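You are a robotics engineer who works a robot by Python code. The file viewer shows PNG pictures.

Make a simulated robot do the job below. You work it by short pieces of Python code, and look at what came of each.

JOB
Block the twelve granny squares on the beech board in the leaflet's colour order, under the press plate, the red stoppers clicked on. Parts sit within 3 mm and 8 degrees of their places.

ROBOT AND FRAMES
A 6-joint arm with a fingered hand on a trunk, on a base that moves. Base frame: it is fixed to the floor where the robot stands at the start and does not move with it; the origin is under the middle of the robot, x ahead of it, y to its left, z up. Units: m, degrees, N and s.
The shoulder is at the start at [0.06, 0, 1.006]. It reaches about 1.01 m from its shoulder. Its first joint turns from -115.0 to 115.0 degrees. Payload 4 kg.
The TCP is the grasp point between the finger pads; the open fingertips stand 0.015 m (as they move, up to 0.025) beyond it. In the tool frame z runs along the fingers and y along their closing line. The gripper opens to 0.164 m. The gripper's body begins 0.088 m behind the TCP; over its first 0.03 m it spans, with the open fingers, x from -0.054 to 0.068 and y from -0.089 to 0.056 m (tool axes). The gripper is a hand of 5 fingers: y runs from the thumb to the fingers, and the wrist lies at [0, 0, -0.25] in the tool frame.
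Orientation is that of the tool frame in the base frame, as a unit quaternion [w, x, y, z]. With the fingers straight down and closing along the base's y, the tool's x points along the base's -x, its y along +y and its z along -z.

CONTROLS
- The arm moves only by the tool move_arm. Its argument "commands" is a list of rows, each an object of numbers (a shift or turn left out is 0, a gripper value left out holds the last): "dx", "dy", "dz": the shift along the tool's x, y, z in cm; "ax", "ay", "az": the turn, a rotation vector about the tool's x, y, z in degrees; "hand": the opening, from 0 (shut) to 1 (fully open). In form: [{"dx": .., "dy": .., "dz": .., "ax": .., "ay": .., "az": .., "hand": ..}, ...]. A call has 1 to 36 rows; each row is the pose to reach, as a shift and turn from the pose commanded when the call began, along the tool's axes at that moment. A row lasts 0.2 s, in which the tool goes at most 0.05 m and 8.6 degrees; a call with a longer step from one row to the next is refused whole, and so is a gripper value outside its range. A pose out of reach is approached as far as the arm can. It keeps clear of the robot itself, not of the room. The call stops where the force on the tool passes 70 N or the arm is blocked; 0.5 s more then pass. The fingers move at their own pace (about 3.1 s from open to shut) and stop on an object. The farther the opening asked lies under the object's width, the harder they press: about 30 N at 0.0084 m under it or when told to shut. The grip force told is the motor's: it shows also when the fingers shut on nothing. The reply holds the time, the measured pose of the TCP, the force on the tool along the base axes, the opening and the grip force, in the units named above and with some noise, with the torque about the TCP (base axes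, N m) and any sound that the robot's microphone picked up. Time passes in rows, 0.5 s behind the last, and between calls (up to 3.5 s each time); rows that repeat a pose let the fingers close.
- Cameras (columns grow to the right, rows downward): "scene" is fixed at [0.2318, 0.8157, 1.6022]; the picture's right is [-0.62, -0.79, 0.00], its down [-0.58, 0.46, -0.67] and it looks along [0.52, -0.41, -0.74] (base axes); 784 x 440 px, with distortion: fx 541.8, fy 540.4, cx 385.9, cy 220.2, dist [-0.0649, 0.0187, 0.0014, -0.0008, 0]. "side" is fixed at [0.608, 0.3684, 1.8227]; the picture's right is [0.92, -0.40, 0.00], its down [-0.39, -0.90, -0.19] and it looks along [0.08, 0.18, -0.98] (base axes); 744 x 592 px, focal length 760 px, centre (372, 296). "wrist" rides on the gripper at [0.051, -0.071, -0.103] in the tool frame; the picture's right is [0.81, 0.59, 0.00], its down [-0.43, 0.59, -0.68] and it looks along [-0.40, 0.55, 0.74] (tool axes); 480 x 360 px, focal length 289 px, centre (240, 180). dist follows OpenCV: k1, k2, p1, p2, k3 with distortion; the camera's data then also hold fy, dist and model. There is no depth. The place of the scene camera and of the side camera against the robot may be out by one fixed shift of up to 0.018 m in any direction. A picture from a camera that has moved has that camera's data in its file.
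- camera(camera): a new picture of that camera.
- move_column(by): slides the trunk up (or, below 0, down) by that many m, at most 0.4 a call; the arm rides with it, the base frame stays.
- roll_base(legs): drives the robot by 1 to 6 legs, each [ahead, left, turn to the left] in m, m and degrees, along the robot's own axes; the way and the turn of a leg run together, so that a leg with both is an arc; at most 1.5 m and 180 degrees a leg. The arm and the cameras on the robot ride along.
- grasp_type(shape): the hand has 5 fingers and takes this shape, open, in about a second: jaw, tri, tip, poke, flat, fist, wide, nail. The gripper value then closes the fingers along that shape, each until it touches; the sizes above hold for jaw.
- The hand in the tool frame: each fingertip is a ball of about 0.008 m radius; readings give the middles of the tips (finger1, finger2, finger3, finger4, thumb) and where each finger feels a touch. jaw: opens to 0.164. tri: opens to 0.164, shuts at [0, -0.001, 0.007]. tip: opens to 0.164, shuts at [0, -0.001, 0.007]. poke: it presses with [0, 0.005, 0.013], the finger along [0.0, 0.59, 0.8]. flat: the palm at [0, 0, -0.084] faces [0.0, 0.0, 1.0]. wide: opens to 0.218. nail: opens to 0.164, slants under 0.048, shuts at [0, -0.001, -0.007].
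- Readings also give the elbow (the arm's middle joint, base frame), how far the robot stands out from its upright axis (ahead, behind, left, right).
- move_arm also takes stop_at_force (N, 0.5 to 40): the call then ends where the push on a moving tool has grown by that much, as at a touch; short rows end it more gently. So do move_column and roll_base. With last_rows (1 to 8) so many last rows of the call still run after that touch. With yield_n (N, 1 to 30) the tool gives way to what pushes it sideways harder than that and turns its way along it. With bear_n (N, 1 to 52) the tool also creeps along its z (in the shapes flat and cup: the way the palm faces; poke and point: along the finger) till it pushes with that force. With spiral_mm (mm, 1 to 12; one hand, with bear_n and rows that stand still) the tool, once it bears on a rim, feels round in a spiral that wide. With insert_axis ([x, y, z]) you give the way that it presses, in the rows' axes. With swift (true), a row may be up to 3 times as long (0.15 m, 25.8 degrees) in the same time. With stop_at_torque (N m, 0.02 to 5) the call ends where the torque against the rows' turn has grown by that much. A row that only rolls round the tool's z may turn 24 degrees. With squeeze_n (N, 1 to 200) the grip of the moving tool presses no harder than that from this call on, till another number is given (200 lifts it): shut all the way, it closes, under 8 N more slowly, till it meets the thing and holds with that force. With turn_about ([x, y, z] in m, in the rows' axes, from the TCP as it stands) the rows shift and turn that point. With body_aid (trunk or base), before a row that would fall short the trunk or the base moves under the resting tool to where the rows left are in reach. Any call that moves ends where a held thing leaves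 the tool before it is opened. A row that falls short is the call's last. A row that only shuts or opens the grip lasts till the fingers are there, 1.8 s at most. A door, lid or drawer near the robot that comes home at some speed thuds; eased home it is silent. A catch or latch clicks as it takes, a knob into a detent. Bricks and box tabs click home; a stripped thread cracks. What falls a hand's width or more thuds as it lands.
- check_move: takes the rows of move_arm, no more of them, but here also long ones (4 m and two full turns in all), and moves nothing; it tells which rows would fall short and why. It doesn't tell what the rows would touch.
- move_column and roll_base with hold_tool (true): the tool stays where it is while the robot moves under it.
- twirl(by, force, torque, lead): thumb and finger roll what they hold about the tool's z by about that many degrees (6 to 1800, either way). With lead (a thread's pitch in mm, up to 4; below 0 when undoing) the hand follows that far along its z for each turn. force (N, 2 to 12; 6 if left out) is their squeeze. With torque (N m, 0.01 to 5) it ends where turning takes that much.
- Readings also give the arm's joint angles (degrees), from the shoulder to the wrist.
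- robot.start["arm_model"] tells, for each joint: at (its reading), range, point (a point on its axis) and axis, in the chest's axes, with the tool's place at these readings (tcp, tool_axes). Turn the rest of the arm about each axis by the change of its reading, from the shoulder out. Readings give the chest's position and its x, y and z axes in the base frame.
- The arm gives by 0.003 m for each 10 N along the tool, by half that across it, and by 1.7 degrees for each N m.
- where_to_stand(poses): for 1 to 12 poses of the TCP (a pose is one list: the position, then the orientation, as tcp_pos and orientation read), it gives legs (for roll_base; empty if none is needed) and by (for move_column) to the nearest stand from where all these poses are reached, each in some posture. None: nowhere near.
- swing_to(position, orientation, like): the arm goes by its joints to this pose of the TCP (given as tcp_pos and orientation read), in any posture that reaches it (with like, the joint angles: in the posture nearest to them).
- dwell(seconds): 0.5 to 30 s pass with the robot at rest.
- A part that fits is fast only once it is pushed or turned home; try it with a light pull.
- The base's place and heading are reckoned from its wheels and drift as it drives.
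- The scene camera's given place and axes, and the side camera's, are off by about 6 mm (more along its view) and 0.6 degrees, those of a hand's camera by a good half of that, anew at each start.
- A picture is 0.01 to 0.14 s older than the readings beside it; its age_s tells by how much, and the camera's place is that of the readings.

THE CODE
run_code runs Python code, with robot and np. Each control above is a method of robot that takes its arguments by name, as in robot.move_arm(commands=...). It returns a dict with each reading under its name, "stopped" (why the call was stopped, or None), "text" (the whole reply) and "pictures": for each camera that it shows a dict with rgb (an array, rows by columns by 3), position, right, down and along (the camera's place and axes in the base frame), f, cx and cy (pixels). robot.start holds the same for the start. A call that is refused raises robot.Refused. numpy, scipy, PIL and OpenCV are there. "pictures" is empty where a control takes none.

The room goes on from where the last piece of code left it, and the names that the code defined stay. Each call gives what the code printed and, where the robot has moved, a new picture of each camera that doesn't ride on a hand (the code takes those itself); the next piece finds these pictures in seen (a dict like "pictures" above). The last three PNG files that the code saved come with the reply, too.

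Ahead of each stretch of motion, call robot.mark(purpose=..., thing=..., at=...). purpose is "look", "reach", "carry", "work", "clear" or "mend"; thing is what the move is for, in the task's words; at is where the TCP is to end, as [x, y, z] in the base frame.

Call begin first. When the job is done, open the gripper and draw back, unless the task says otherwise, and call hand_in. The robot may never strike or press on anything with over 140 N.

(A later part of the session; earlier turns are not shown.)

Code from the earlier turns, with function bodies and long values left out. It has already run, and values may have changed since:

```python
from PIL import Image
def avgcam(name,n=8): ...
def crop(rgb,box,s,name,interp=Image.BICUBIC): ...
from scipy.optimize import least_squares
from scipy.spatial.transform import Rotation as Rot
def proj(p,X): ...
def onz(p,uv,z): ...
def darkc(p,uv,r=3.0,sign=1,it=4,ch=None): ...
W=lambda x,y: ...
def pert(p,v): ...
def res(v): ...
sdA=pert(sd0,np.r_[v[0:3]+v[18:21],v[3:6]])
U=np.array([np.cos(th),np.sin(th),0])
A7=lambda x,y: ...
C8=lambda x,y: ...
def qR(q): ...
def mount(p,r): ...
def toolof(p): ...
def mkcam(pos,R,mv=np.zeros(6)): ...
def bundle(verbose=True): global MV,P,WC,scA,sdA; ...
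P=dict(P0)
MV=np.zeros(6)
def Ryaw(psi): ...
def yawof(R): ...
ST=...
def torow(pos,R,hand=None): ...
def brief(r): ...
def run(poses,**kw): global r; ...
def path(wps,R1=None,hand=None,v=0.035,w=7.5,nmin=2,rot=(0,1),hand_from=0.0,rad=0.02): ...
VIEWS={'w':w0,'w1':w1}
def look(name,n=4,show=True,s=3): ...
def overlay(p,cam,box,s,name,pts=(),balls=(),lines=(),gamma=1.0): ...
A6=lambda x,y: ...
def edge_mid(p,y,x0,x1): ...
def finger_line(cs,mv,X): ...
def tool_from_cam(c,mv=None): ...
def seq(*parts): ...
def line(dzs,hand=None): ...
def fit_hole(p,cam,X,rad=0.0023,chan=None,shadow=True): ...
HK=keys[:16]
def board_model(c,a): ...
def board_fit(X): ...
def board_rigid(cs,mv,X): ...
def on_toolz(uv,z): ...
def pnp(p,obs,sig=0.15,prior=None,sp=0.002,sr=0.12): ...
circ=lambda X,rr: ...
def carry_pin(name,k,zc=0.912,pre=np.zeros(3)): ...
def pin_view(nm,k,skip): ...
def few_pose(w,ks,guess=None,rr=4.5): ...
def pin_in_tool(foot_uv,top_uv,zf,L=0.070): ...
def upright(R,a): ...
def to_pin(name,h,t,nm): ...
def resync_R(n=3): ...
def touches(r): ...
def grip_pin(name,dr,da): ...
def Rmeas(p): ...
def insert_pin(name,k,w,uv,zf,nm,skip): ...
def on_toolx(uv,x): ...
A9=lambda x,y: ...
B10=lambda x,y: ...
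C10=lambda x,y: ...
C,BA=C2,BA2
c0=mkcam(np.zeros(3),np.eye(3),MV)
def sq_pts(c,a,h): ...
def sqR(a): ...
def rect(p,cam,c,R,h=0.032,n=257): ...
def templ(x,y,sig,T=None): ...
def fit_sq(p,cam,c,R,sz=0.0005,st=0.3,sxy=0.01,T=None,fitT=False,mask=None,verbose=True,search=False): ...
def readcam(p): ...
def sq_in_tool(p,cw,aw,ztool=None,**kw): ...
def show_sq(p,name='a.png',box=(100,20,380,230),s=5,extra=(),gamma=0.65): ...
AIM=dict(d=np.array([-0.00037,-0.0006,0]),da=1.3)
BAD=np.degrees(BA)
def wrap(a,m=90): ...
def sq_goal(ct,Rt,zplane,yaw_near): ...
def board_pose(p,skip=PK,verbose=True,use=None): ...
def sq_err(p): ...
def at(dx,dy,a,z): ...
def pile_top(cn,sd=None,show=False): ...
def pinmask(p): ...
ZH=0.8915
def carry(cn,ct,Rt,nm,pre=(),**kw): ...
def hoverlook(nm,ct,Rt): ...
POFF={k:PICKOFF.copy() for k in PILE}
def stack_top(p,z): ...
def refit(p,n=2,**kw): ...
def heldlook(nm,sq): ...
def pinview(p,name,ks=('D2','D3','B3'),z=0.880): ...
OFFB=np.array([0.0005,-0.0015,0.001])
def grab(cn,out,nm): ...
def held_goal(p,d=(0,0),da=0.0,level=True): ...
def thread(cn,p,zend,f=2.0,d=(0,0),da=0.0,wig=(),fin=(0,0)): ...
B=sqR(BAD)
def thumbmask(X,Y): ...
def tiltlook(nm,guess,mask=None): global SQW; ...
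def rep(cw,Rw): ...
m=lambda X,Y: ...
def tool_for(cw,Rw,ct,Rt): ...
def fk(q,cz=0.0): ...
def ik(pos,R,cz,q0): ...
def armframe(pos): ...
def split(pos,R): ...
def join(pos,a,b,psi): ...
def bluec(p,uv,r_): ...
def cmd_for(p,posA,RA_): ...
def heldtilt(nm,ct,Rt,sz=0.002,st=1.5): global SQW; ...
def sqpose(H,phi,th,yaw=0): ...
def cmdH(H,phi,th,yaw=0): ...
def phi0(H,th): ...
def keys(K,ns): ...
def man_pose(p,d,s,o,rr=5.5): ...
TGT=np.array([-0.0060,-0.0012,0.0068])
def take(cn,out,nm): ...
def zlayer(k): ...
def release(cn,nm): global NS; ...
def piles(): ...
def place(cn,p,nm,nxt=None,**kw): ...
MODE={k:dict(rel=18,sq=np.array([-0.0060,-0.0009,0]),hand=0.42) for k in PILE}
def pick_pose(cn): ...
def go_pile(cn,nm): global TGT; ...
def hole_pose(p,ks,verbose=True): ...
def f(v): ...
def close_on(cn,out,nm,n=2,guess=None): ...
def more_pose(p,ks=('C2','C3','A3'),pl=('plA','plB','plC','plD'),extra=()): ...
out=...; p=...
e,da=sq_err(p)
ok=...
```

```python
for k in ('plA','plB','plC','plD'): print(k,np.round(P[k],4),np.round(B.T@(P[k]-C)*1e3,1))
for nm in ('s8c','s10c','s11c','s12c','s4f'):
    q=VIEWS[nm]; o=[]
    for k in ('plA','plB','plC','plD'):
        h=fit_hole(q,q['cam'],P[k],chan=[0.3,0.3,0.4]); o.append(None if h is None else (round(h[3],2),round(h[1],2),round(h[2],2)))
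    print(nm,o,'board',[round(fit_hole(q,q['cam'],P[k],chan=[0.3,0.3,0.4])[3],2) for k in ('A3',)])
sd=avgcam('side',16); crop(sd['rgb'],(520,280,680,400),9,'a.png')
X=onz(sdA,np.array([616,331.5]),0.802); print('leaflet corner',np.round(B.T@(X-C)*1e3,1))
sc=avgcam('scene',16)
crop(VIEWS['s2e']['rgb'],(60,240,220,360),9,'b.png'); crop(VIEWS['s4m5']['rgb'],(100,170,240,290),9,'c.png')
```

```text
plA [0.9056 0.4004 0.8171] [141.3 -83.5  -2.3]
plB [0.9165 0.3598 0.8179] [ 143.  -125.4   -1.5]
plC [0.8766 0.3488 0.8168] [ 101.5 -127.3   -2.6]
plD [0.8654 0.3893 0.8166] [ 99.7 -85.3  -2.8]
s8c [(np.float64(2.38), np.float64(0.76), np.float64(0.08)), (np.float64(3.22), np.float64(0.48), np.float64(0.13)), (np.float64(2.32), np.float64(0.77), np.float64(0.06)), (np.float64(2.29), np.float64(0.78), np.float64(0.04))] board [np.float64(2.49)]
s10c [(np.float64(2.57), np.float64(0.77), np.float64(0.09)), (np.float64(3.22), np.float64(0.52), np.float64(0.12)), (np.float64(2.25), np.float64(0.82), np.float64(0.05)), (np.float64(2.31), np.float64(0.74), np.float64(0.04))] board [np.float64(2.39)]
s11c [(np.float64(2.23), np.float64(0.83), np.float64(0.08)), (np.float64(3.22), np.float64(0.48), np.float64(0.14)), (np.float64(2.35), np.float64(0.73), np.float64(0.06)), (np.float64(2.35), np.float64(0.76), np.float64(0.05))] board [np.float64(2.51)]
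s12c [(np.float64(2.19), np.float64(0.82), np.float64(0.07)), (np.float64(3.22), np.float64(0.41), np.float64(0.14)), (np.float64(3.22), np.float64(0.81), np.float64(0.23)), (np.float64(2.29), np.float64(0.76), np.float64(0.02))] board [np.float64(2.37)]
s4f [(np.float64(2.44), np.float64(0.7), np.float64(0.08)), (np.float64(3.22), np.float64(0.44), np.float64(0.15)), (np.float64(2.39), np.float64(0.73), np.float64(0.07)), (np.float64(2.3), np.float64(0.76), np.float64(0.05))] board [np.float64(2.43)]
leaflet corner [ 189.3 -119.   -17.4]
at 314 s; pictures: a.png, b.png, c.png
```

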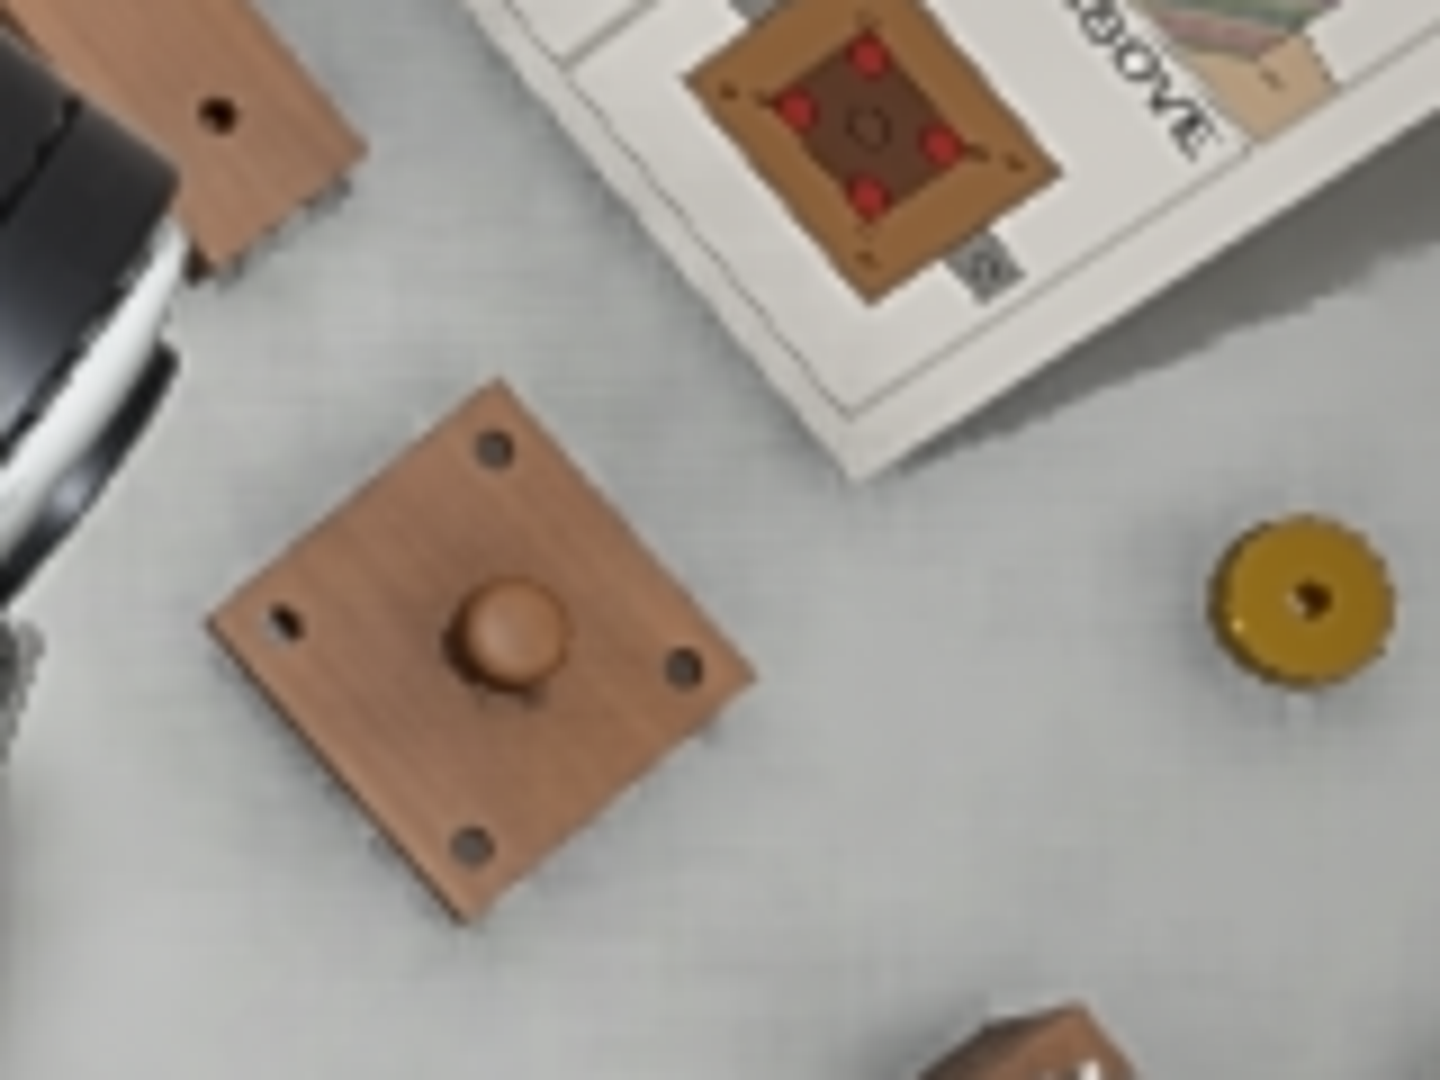

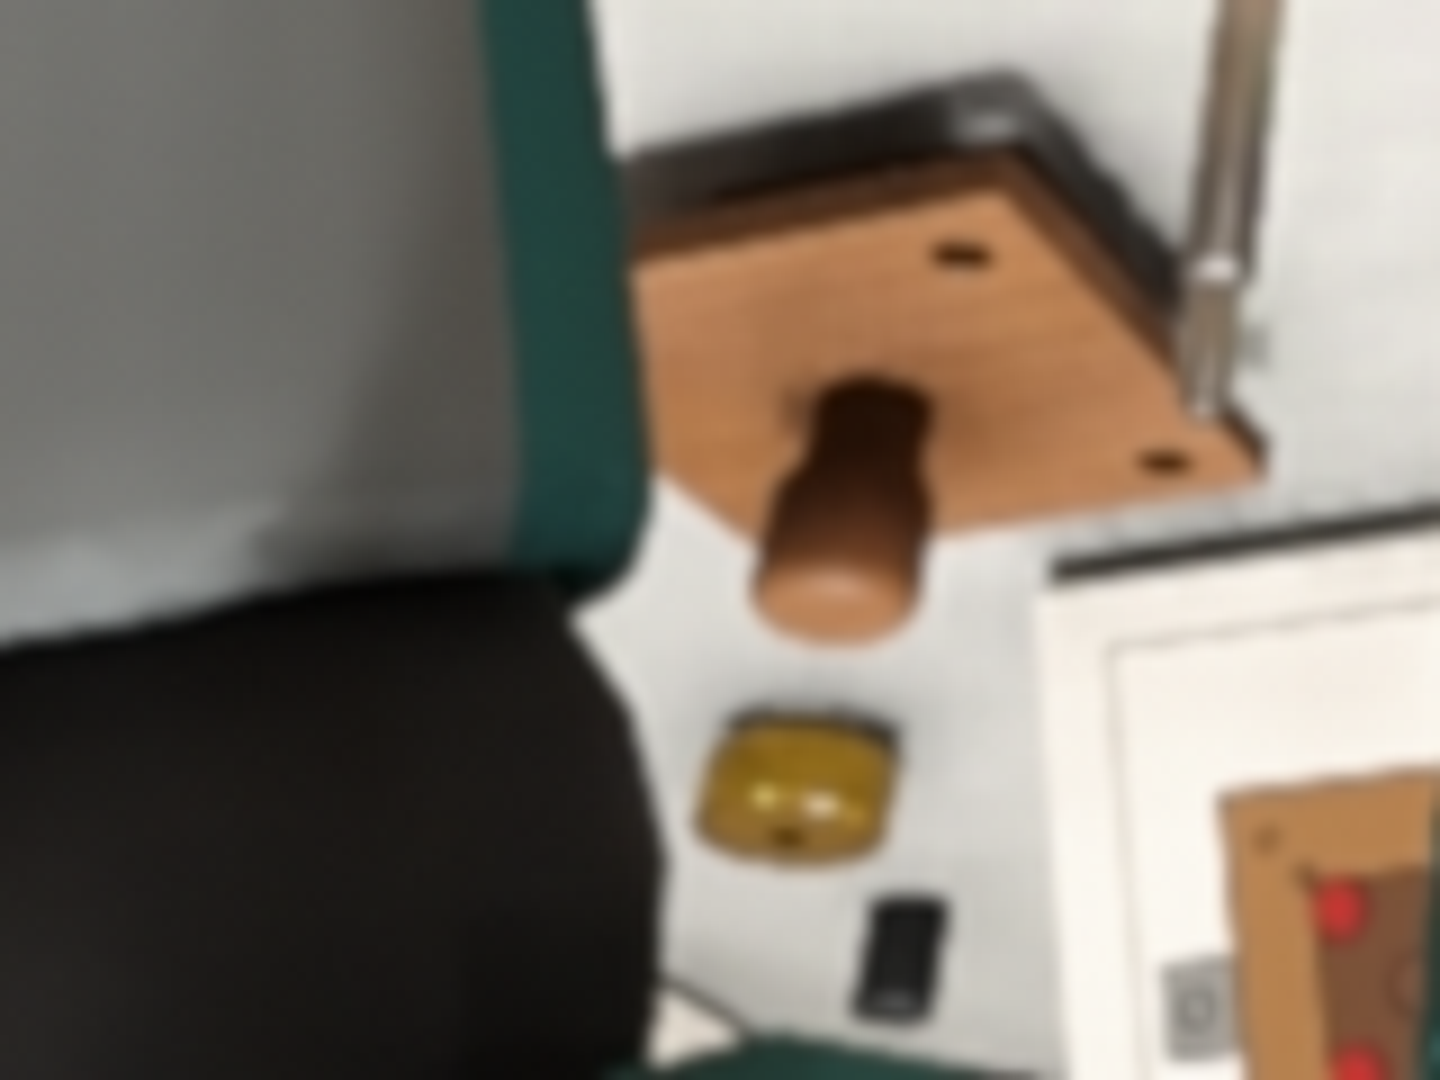

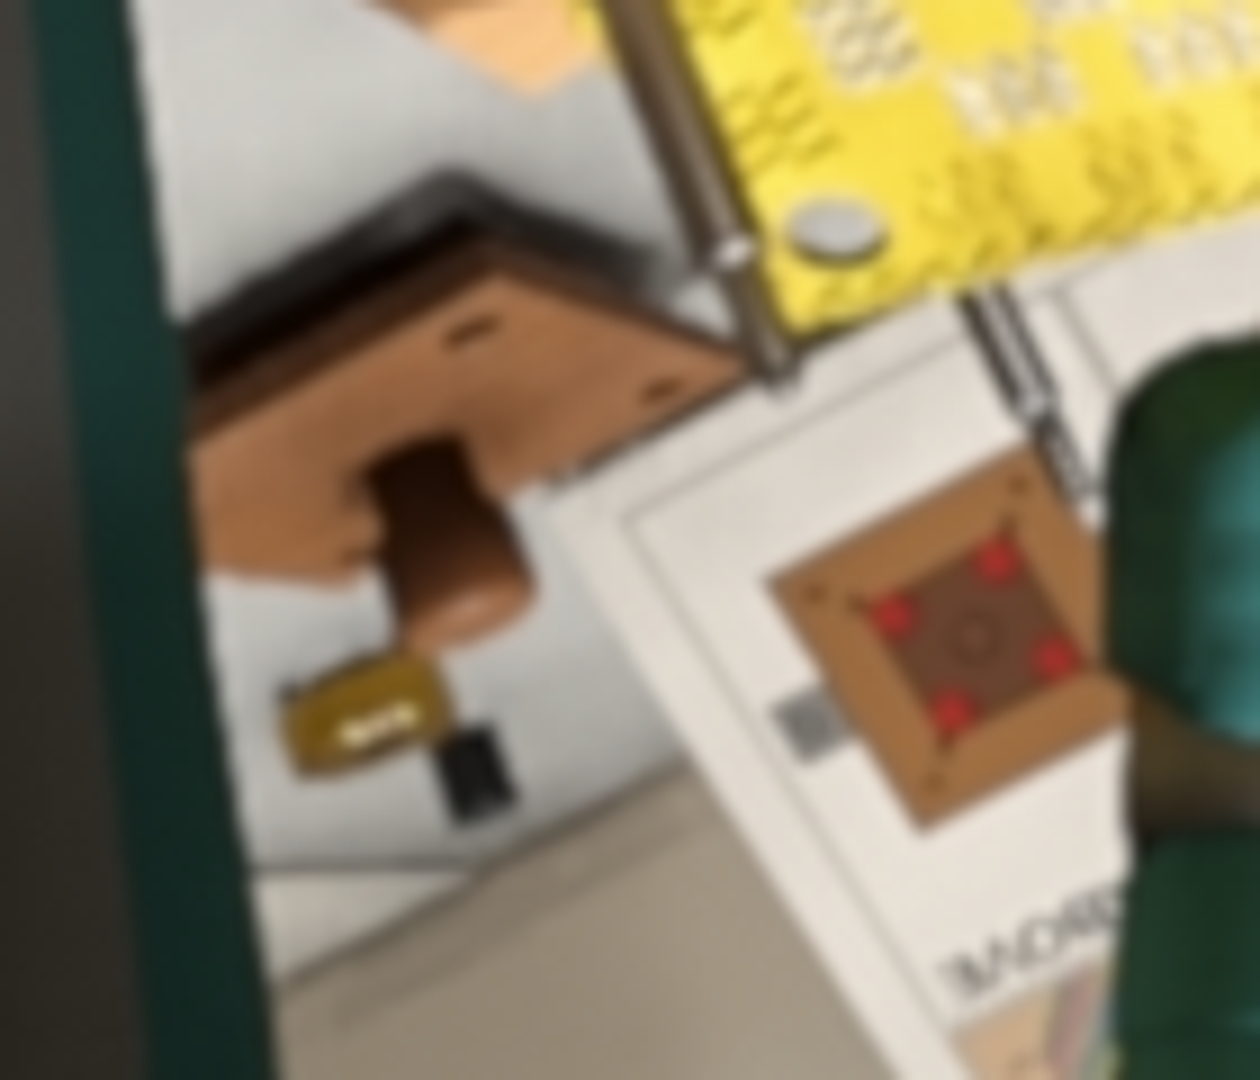

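```python
rows=[]
q=VIEWS['s12e']; q['fit']=q['read']
more_pose(q,ks=('A2','A3'),extra=[(P['D2'],np.array([461,32])/3.5+[100,20])]); rows.append(pinview(q,'x'))
pos,R=q['fit']; ct,Rt=q['sq']; rep(pos+R@ct,R@Rt)
q=VIEWS['s11e']; q['fit']=q['read']
more_pose(q,ks=('A3',),extra=[(P['D2'],np.array([591,114])/3.5+[100,20]),(P['D3'],np.array([644,24])/3.5+[100,20])]); rows.append(pinview(q,'x'))
pos,R=q['fit']; ct,Rt=q['sq']; rep(pos+R@ct,R@Rt)
Image.fromarray(np.vstack(rows)).save('a.png')
```

```text
-cmd [-0.09 -2.02  0.62] 5 0.21
centre [-0.6  0.5 44.8] normal [-0. -0.  1.] x [1.    0.001 0.   ] tilt 0.0 {'A': [20.4, 21.6, 44.8], 'B': [20.4, -20.4, 44.8], 'C': [-21.6, -20.5, 44.7], 'D': [-21.6, 21.5, 44.8]}
-cmd [ 1.48 -1.55  0.85] 6 0.39
centre [ 0.8 -0.5 42. ] normal [-0.001 -0.002  1.   ] x [1.    0.007 0.001] tilt 0.1 {'A': [21.6, 20.7, 42.1], 'B': [21.9, -21.3, 42.0], 'C': [-20.1, -21.6, 42.0], 'D': [-20.4, 20.4, 42.1]}
at 314 s; pictures: t.png, a.png
```

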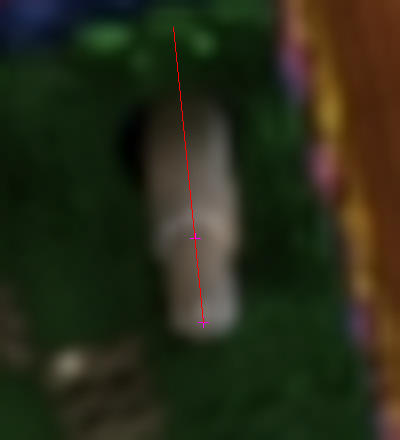

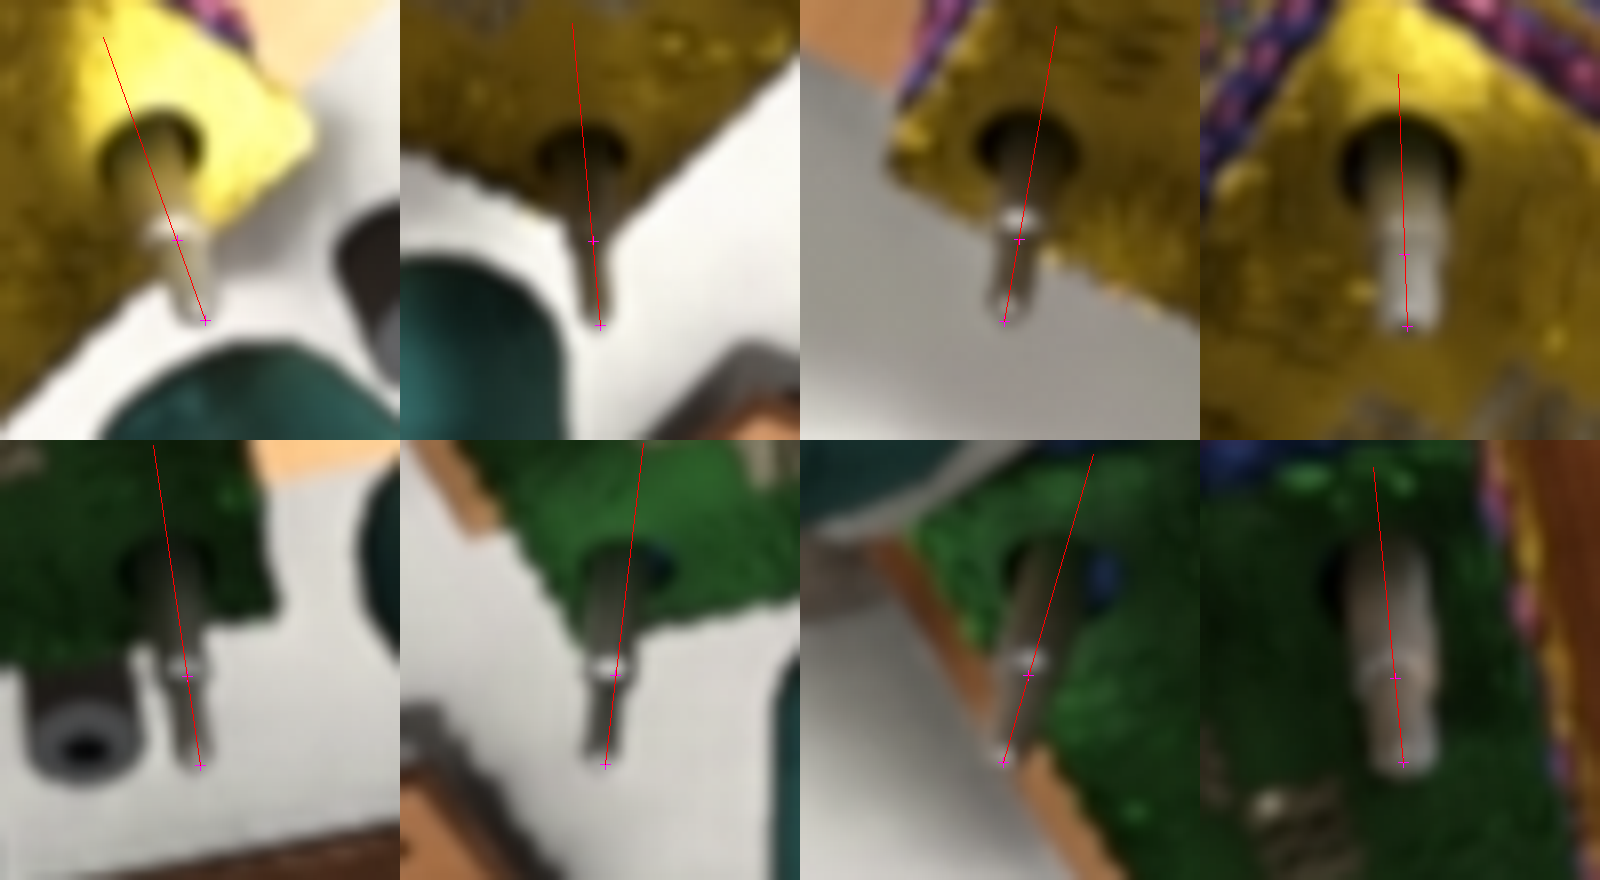

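```python
PLC=np.mean([P[k] for k in ('plA','plB','plC','plD')],0); PLA=15.4
RTP=Ryaw(12.5).T@sqR(0); CTP=-RTP@np.array([-0.0005,0.0113,0])+[0,0,0.0041]   # centre of the plate's top face in the tool
gA,R=tool_for(PLC,sqR(PLA),CTP,RTP); g=gA-np.array([0.0003,-0.0012,0.0008]); print(np.round(g,4),yawof(R),np.round(CTP*1e3,1))
p0=ST['pos'].copy()
robot.mark(purpose='reach',thing='press plate',at=[float(x) for x in g])
ps=seq(lambda:path([np.r_[p0[:2],0.922],np.r_[g[:2]-0.004*U[:2],0.905],g+[0,0,0.012]],R,0.47,v=0.036,rot=(0.2,0.75),hand_from=0.2),lambda:line([-0.007,-0.0105,-0.012]))
run(ps)
L4=np.array([[x*.021,y*.021,0] for x,y in((1,1),(1,-1),(-1,-1),(-1,1))])
def show_pl(p,name='a.png',box=(100,40,360,260),s=5,h=0.029,extra=()):
    ct,Rt=p['sq']; L=[[ct+Rt@[x*h,y*h,0] for x,y in((1,1),(-1,1),(-1,-1),(1,-1),(1,1))]]
    for l in L4: L.append([ct+Rt@(l+[0.0025*np.cos(t),0.0025*np.sin(t),0]) for t in np.linspace(0,6.3,24)])
    overlay(p,c0,box,s,name,lines=L,balls=[(np.array(t),0.008) for t in np.array(p['r']['fingertips'])[[1,2,4]]],pts=extra,gamma=0.65)
p=look('pa',n=6,show=False); readcam(p); pos,Ra=p['read']; p['sq']=(Ra.T@(PLC-pos),Ra.T@sqR(PLA)); print(np.round(p['sq'][0]*1e3,1)); show_pl(p)
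```

```text
[0.8872 0.3865 0.8204] 27.900000000000002 [-11.1  -2.    4.1]
t 317.8 pos [0.8884, 0.3859, 0.8207] err [ 1.2 -0.6  0.3] [0.12 0.2  0.25] F [-0.6, -0.7, -0.1] T [-0.03, -0.03, -0.03] w 0.0757 ff 0.0 stop None
   > joints allow a turn about the tool's z of: [180.0, -160.0]
pa cam-derived tool - cmd mm [ 1.01 -0.98 -0.56] deg [0.01 0.1  0.15]
[-11.1  -2.9   3.2]
at 318 s; pictures: scene, side, a.png
```

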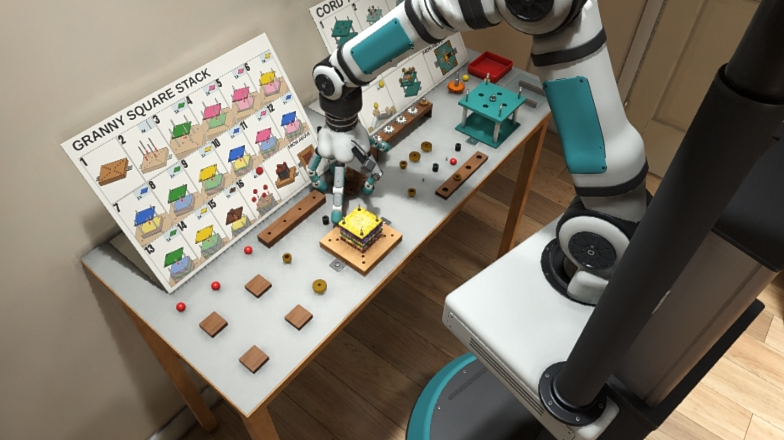

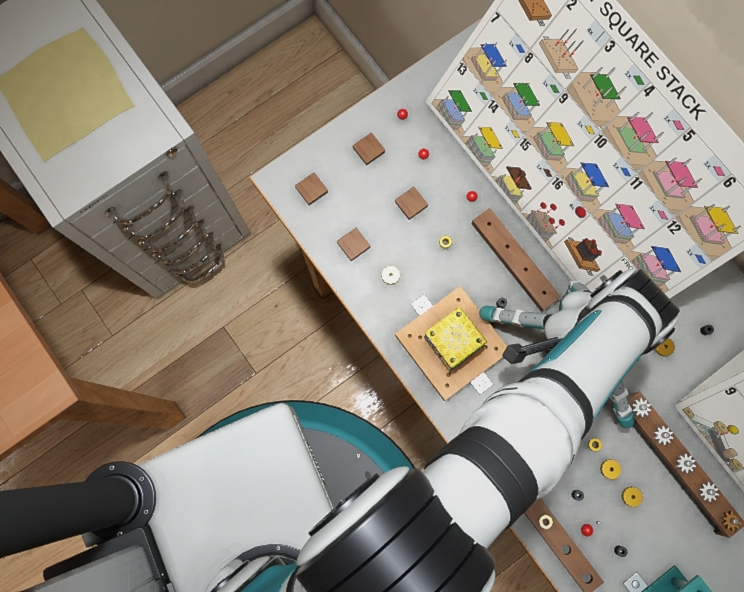

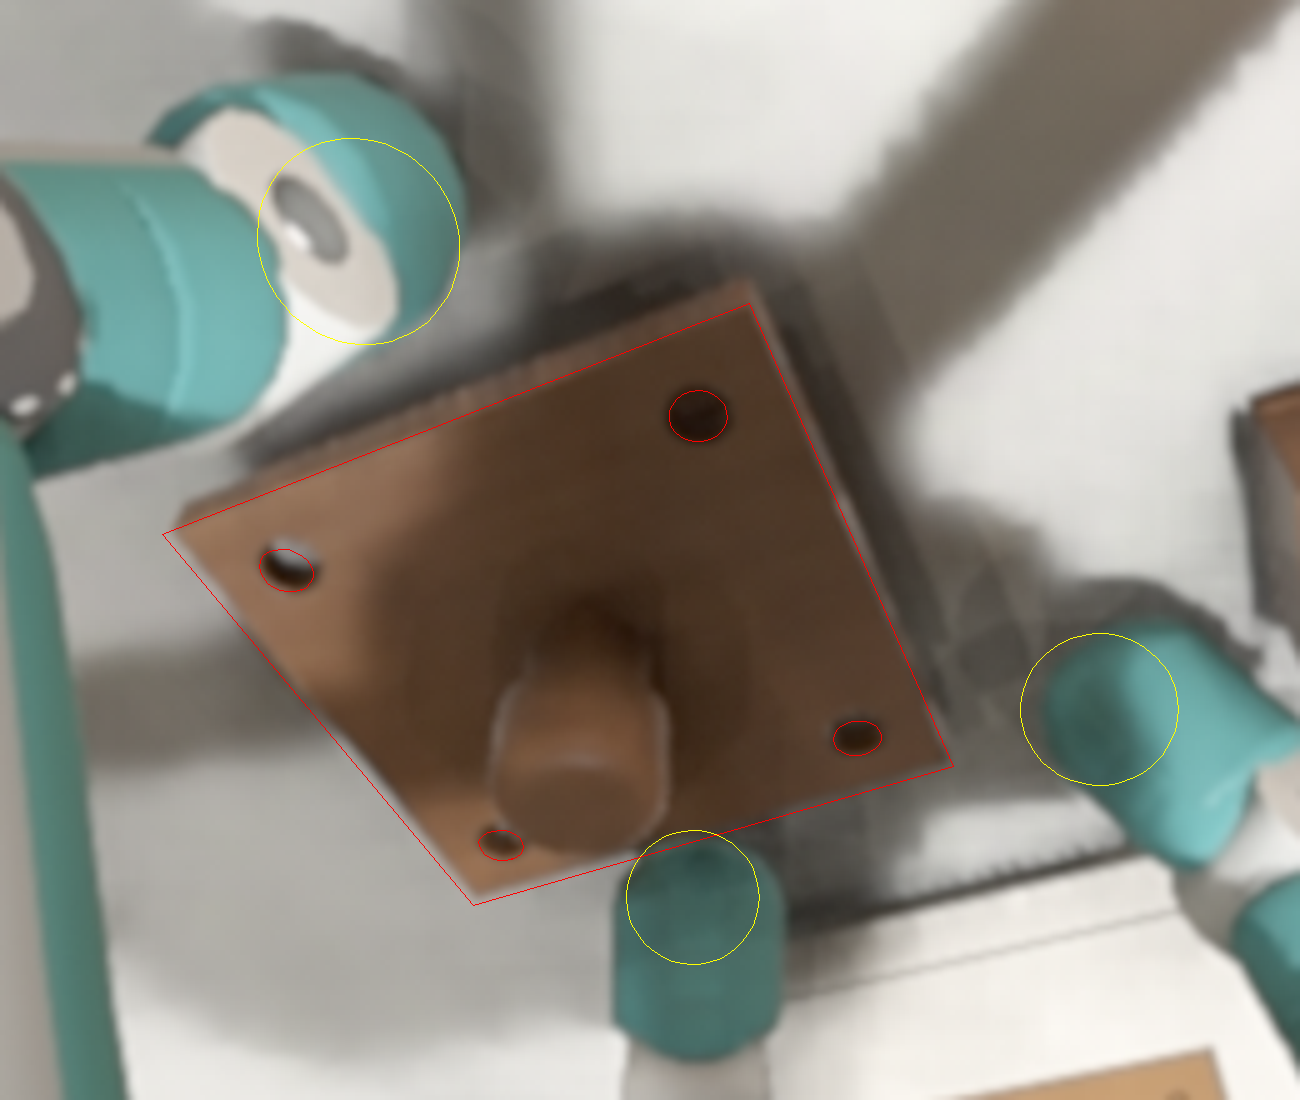

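```python
p=look('pa2',n=3,show=False); p['sq']=VIEWS['pa']['sq']; show_pl(p,'a.png',box=(100,40,360,260),s=4.5); 
crop_=Image.fromarray(np.clip(p['rgb'],0,255).astype(np.uint8)).resize((960,720),Image.BICUBIC); crop_.save('b.png'); print(p['r']['text'])
```

```text
pa2 cam-derived tool - cmd mm [ 1.01 -0.98 -0.56] deg [0.01 0.1  0.15]
time: 317.8
tcp_pos: [0.8884, 0.3859, 0.8207]
orientation: [-0.002, 0.514, 0.858, 0.0]
force: [-0.6, -0.7, -0.1]
torque: [-0.03, -0.03, -0.03]
width: 0.0757
finger_force: 0.0
shape: tip
fingertips: [[0.1092, -0.0346, -0.0078], [0.026, 0.0367, 0.0067], [-0.0273, 0.0371, 0.0074], [-0.1123, -0.0371, -0.011], [-0.0002, -0.0461, 0.0072]]
joint angles: [-16.5, 21.9, 0.0, 111.3, 0.3, 46.8, -11.7]
elbow: [0.5797, 0.2905, 1.3213]
joints allow a turn about the tool's z of: [180.0, -160.0]
trunk travel left (down, up): [-0.534, 0.456]
robot x, y, heading: [0.3586, 0.2457, 0.2]
stands out: [0.611, 0.322, 0.308, 0.308]
chest position: [0.3607, 0.2451, 1.0064]
chest axes: [[1.0, 0.0029, -0.0013], [-0.0029, 1.0, -0.0014], [0.0013, 0.0014, 1.0]]
at 318 s; pictures: a.png, b.png
```

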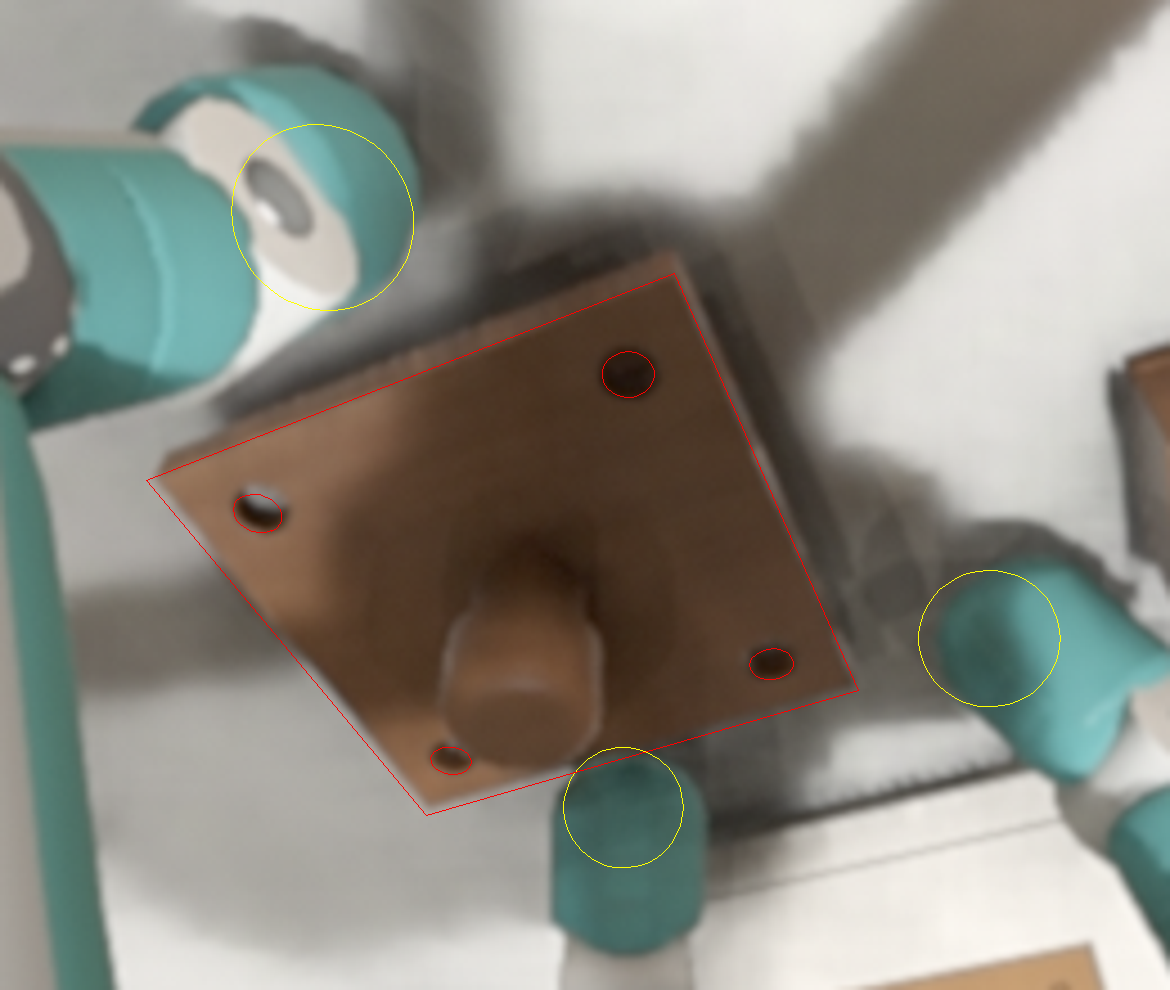

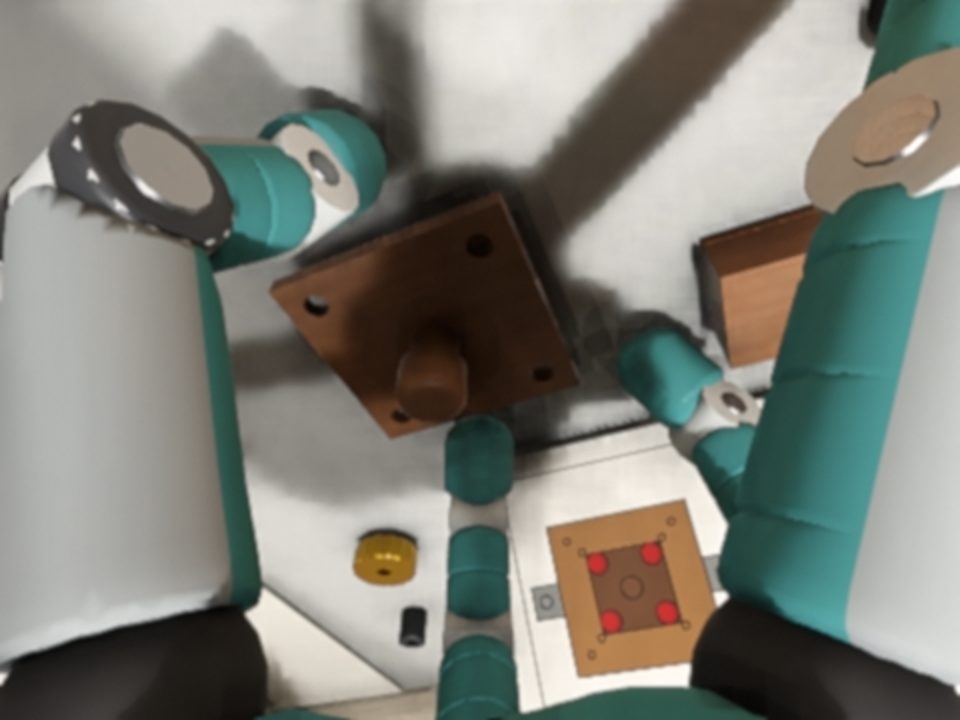

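```python
def pl_in_tool(p,ct0,Rt0,sz=0.002,st=0.5,use=(0,1,2,3),verbose=True,rr=None):
    ct,Rt=ct0,Rt0
    for it in range(3):
        obs=[]
        for i in use:
            X=ct+Rt@L4[i]; uv=proj(c0,X)[0]; rad=0.0025*289/np.dot(X-c0['position'],c0['along'])
            obs.append((L4[i],darkc(p,uv,r=rad+1.0)))
        def f(v):
            R=Rot.from_rotvec(v[3:]).as_matrix()@Rt0; c=ct0+v[:3]
            return np.r_[np.concatenate([(proj(c0,c+R@l)[0]-uv)/0.25 for l,uv in obs]),v[2]/sz,v[3:5]/np.radians(st)]
        s=least_squares(f,np.zeros(6),x_scale=1e-3); ct=ct0+s.x[:3]; Rt=Rot.from_rotvec(s.x[3:]).as_matrix()@Rt0
    if verbose: print('plate in tool',np.round(ct*1e3,2),'rot vs guess',np.round(np.degrees(s.x[3:]),2),'res',np.round(s.fun[:-3]*0.25,2))
    return ct,Rt
for use in ((0,1,2,3),(0,1,3)):
    o=pl_in_tool(p,*p['sq'],use=use)
for i in range(4): print(i,proj(c0,o[0]+o[1]@L4[i]))
p['sq']=o; ct,Rt=o
h=0.0285
L=[[ct+Rt@[x*h,y*h,z] for x,y in((1,1),(-1,1),(-1,-1),(1,-1),(1,1))] for z in (0,-0.004)]
for l in L4: L.append([ct+Rt@(l+[0.0025*np.cos(t),0.0025*np.sin(t),0]) for t in np.linspace(0,6.3,24)])
overlay(p,c0,(125,85,300,230),8,'a.png',lines=L,gamma=0.6)
```

```text
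plate in tool [-11.3   -2.49   3.9 ] rot vs guess [ 0.56  0.58 -0.4 ] res [ 0.12 -0.35 -0.13  0.49  0.12 -0.36 -0.12  0.24]
plate in tool [-11.55  -2.12   4.67] rot vs guess [-0.2   0.69 -0.26] res [-0.04 -0.19 -0.06  0.18  0.08  0.02]
0 [[271.44561009 187.05006897]]
1 [[201.10465911 207.82086778]]
2 [[158.55349848 153.46102203]]
3 [[239.56654402 123.3591659 ]]
at 318 s; pictures: a.png
```

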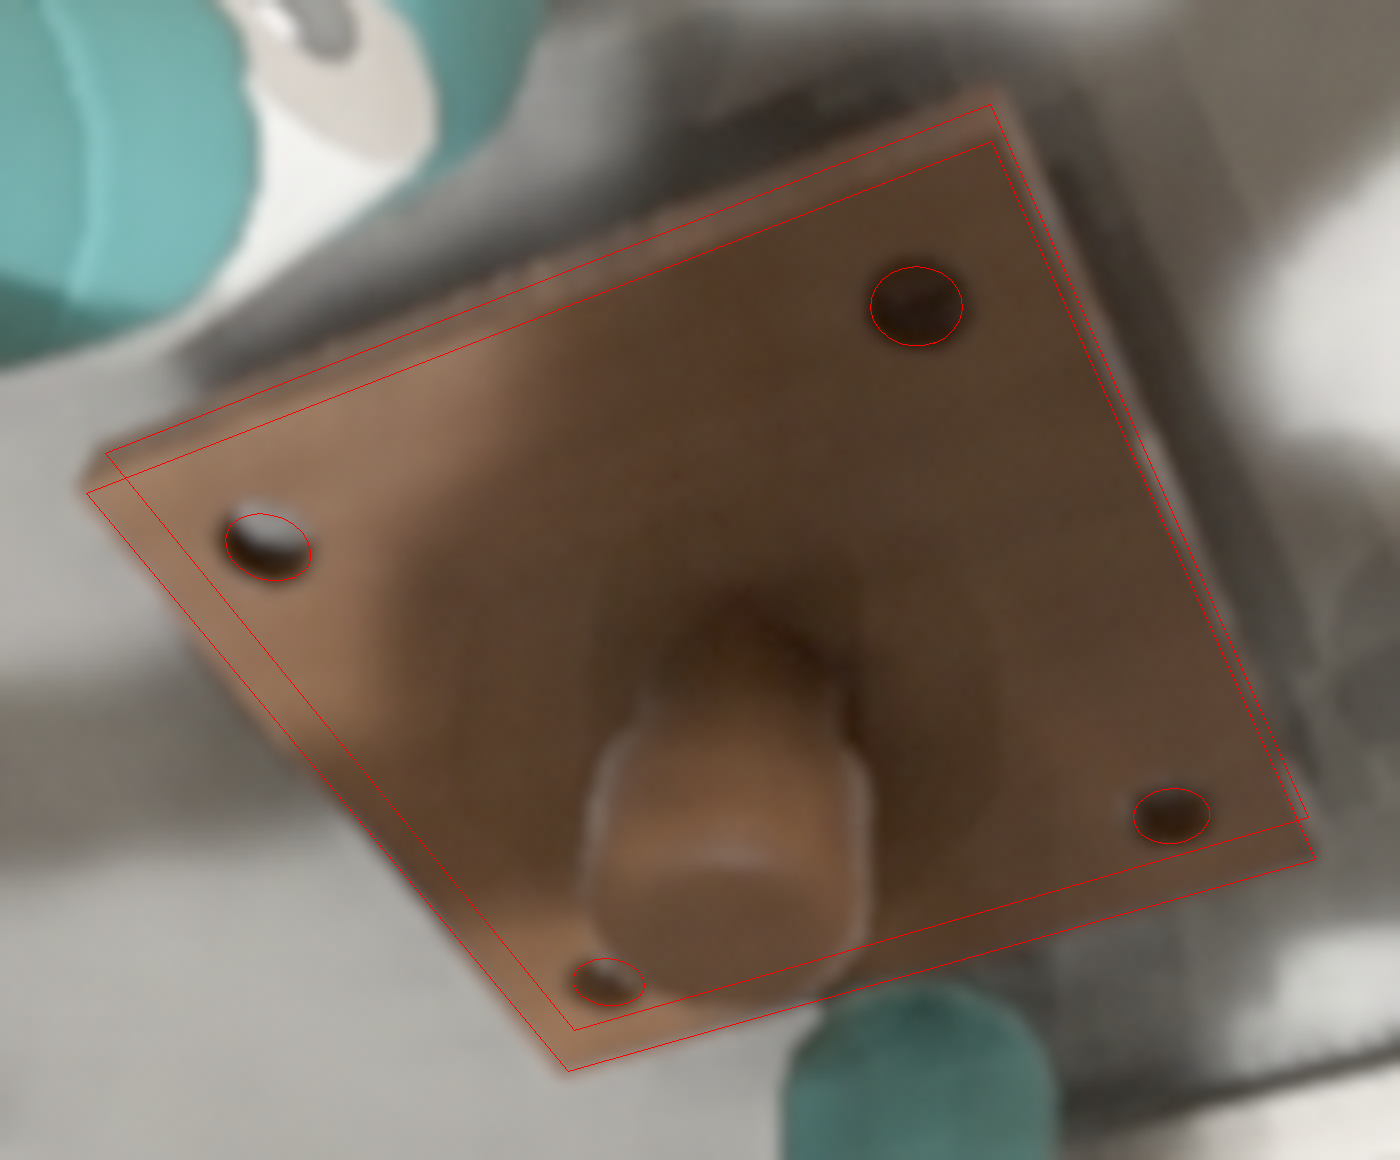

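```python
robot.mark(purpose='reach',thing='press plate',at=[float(x) for x in ST['pos']])
run([(ST['pos'],ST['R'],0.0)]*3,squeeze_n=6)
p=look('pb',n=3,show=False); p['sq']=pl_in_tool(p,CTP,RTP); show_pl(p,'a.png',box=(120,70,330,240),s=6)
```

```text
t 319.5 pos [0.8884, 0.386, 0.8208] err [ 1.2 -0.5  0.4] [0.12 0.2  0.25] F [-0.2, 0.1, -0.2] T [-0.04, 0.03, 0.0] w 0.0525 ff 5.7 stop None
   > mean force: [-0.06, -0.12, 0.01]
   > touch: [-, [0.0089, 0.0186, 0.0075], [-0.0203, 0.0238, 0.0071], -, [-0.0023, -0.0312, 0.0076]]
   > joints allow a turn about the tool's z of: [180.0, -160.0]
pb cam-derived tool - cmd mm [ 0.92 -1.   -0.45] deg [0.01 0.09 0.14]
plate in tool [-12.92  -4.91   3.5 ] rot vs guess [0.78 0.15 4.78] res [ 0.07 -0.15 -0.01  0.34  0.11 -0.33 -0.15  0.17]
at 319 s; pictures: scene, side, a.png
```

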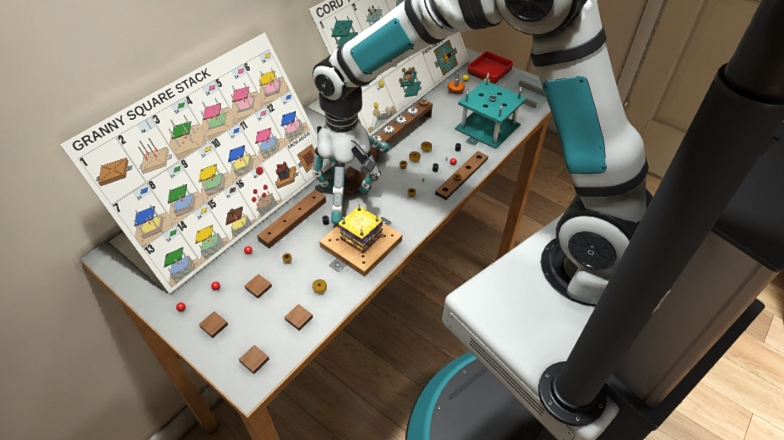

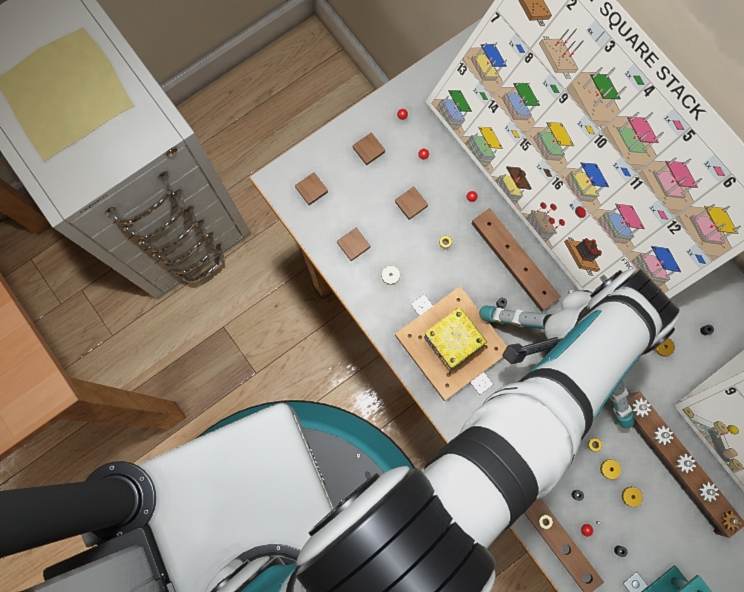

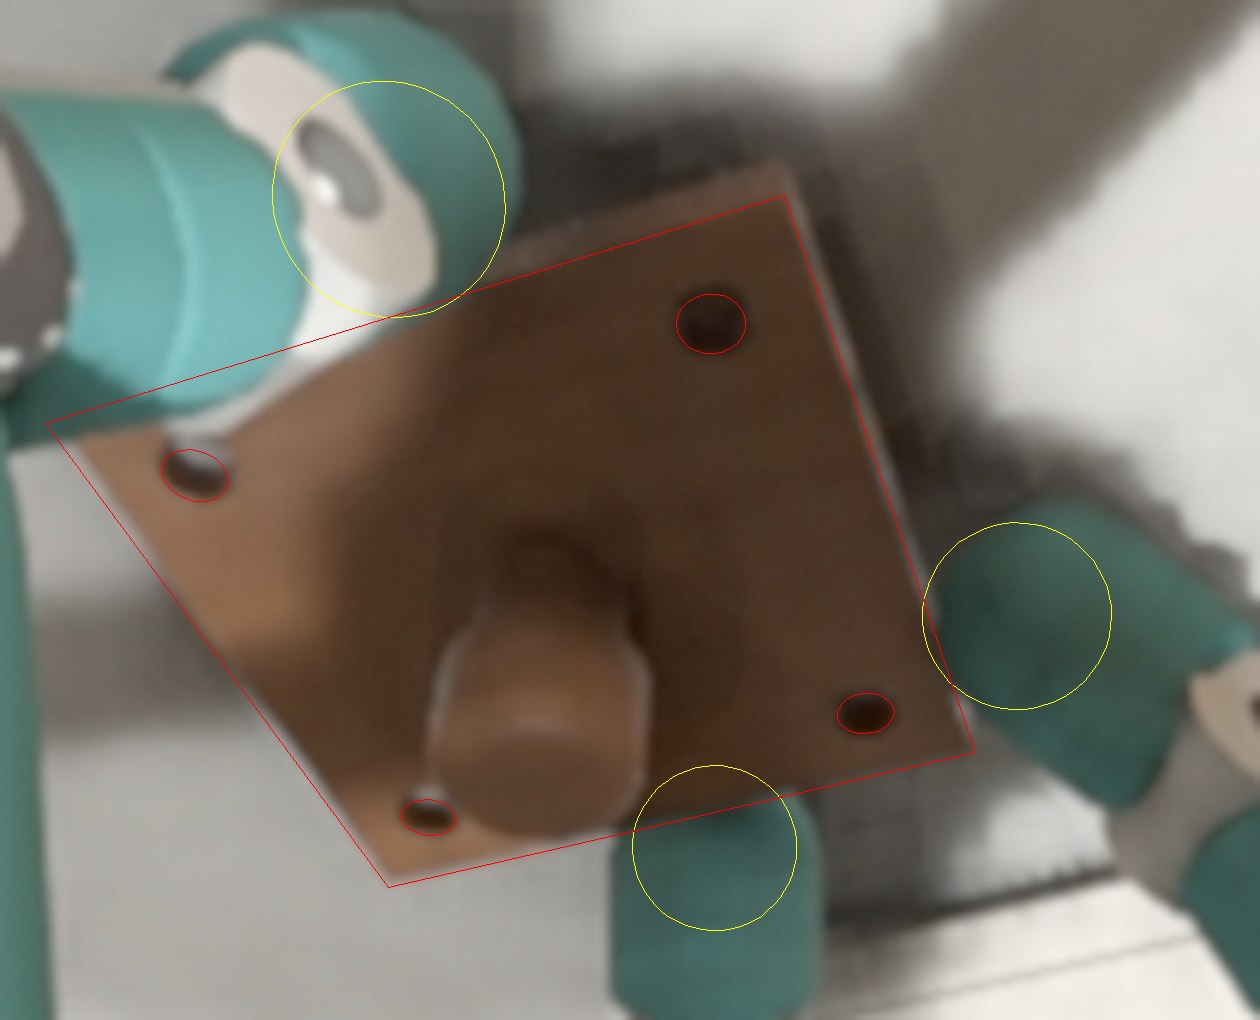

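```python
p=look('pb2',n=3,show=False); o=pl_in_tool(p,*VIEWS['pb']['sq']); ct,Rt=o
print(AIM,ZH)
# carry with the level pose of the plate
yaw_t=np.degrees(np.arctan2(*(Ryaw(0)@Rt)[1::-1,0])); Rt_l=Ryaw(-yaw_t).T
psi=BAD-yaw_t; R=Ryaw(psi); print('psi',psi)
ZP=0.880+0.005+0.007
g=np.r_[C[:2],ZP]-R@ct-OFFB; print(g)
if np.linalg.norm(ct-VIEWS['pb']['sq'][0])<0.001:
    p0=ST['pos'].copy()
    robot.mark(purpose='carry',thing='press plate',at=[float(x) for x in g])
    run(seq(lambda:line([0.003,0.009,0.018]),lambda:path([np.r_[p0[:2],0.90],np.r_[g[:2]+(p0-g)[:2]*0.15,0.918],g+[0,0,0.006]],R,None,v=0.035,rot=(0.15,0.8),rad=0.03),lambda:line([-0.004,-0.006])))
    p=look('pc',n=6,show=False); p['sq']=pl_in_tool(p,ct,Rt); show_pl(p,'a.png',box=(100,0,360,240),s=5)
```

```text
pb2 cam-derived tool - cmd mm [ 0.92 -1.   -0.45] deg [0.01 0.09 0.14]
plate in tool [-12.81  -5.06   3.32] rot vs guess [0.28 0.16 0.06] res [ 0.05 -0.23  0.02  0.31  0.01 -0.29 -0.07  0.22]
{'d': array([0., 0., 0.]), 'da': 0.0} 0.8915
psi 30.19944054007966
[0.74666753 0.46538513 0.89432474]
t 322.6 pos [0.7474, 0.4642, 0.8941] err [ 0.7 -1.2 -0.2] [-0.1   0.06  0.21] F [1.0, -0.1, -0.3] T [-0.04, -0.02, -0.04] w 0.0537 ff 5.3 stop None
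   > touch: [-, [0.0095, 0.0187, 0.0055], [-0.0215, 0.0245, 0.0068], -, [-0.0014, -0.0308, 0.0059]]
   > joints allow a turn about the tool's z of: [170.0, -170.0]
pc cam-derived tool - cmd mm [ 0.94 -3.17 -0.43] deg [-0.12  0.01  0.04]
plate in tool [-13.65  -4.54   2.85] rot vs guess [-0.63  2.4   2.02] res [-0.67 -0.73  0.41  0.89 -0.23 -0.28  0.45  0.18]
at 323 s; pictures: scene, side, a.png
```

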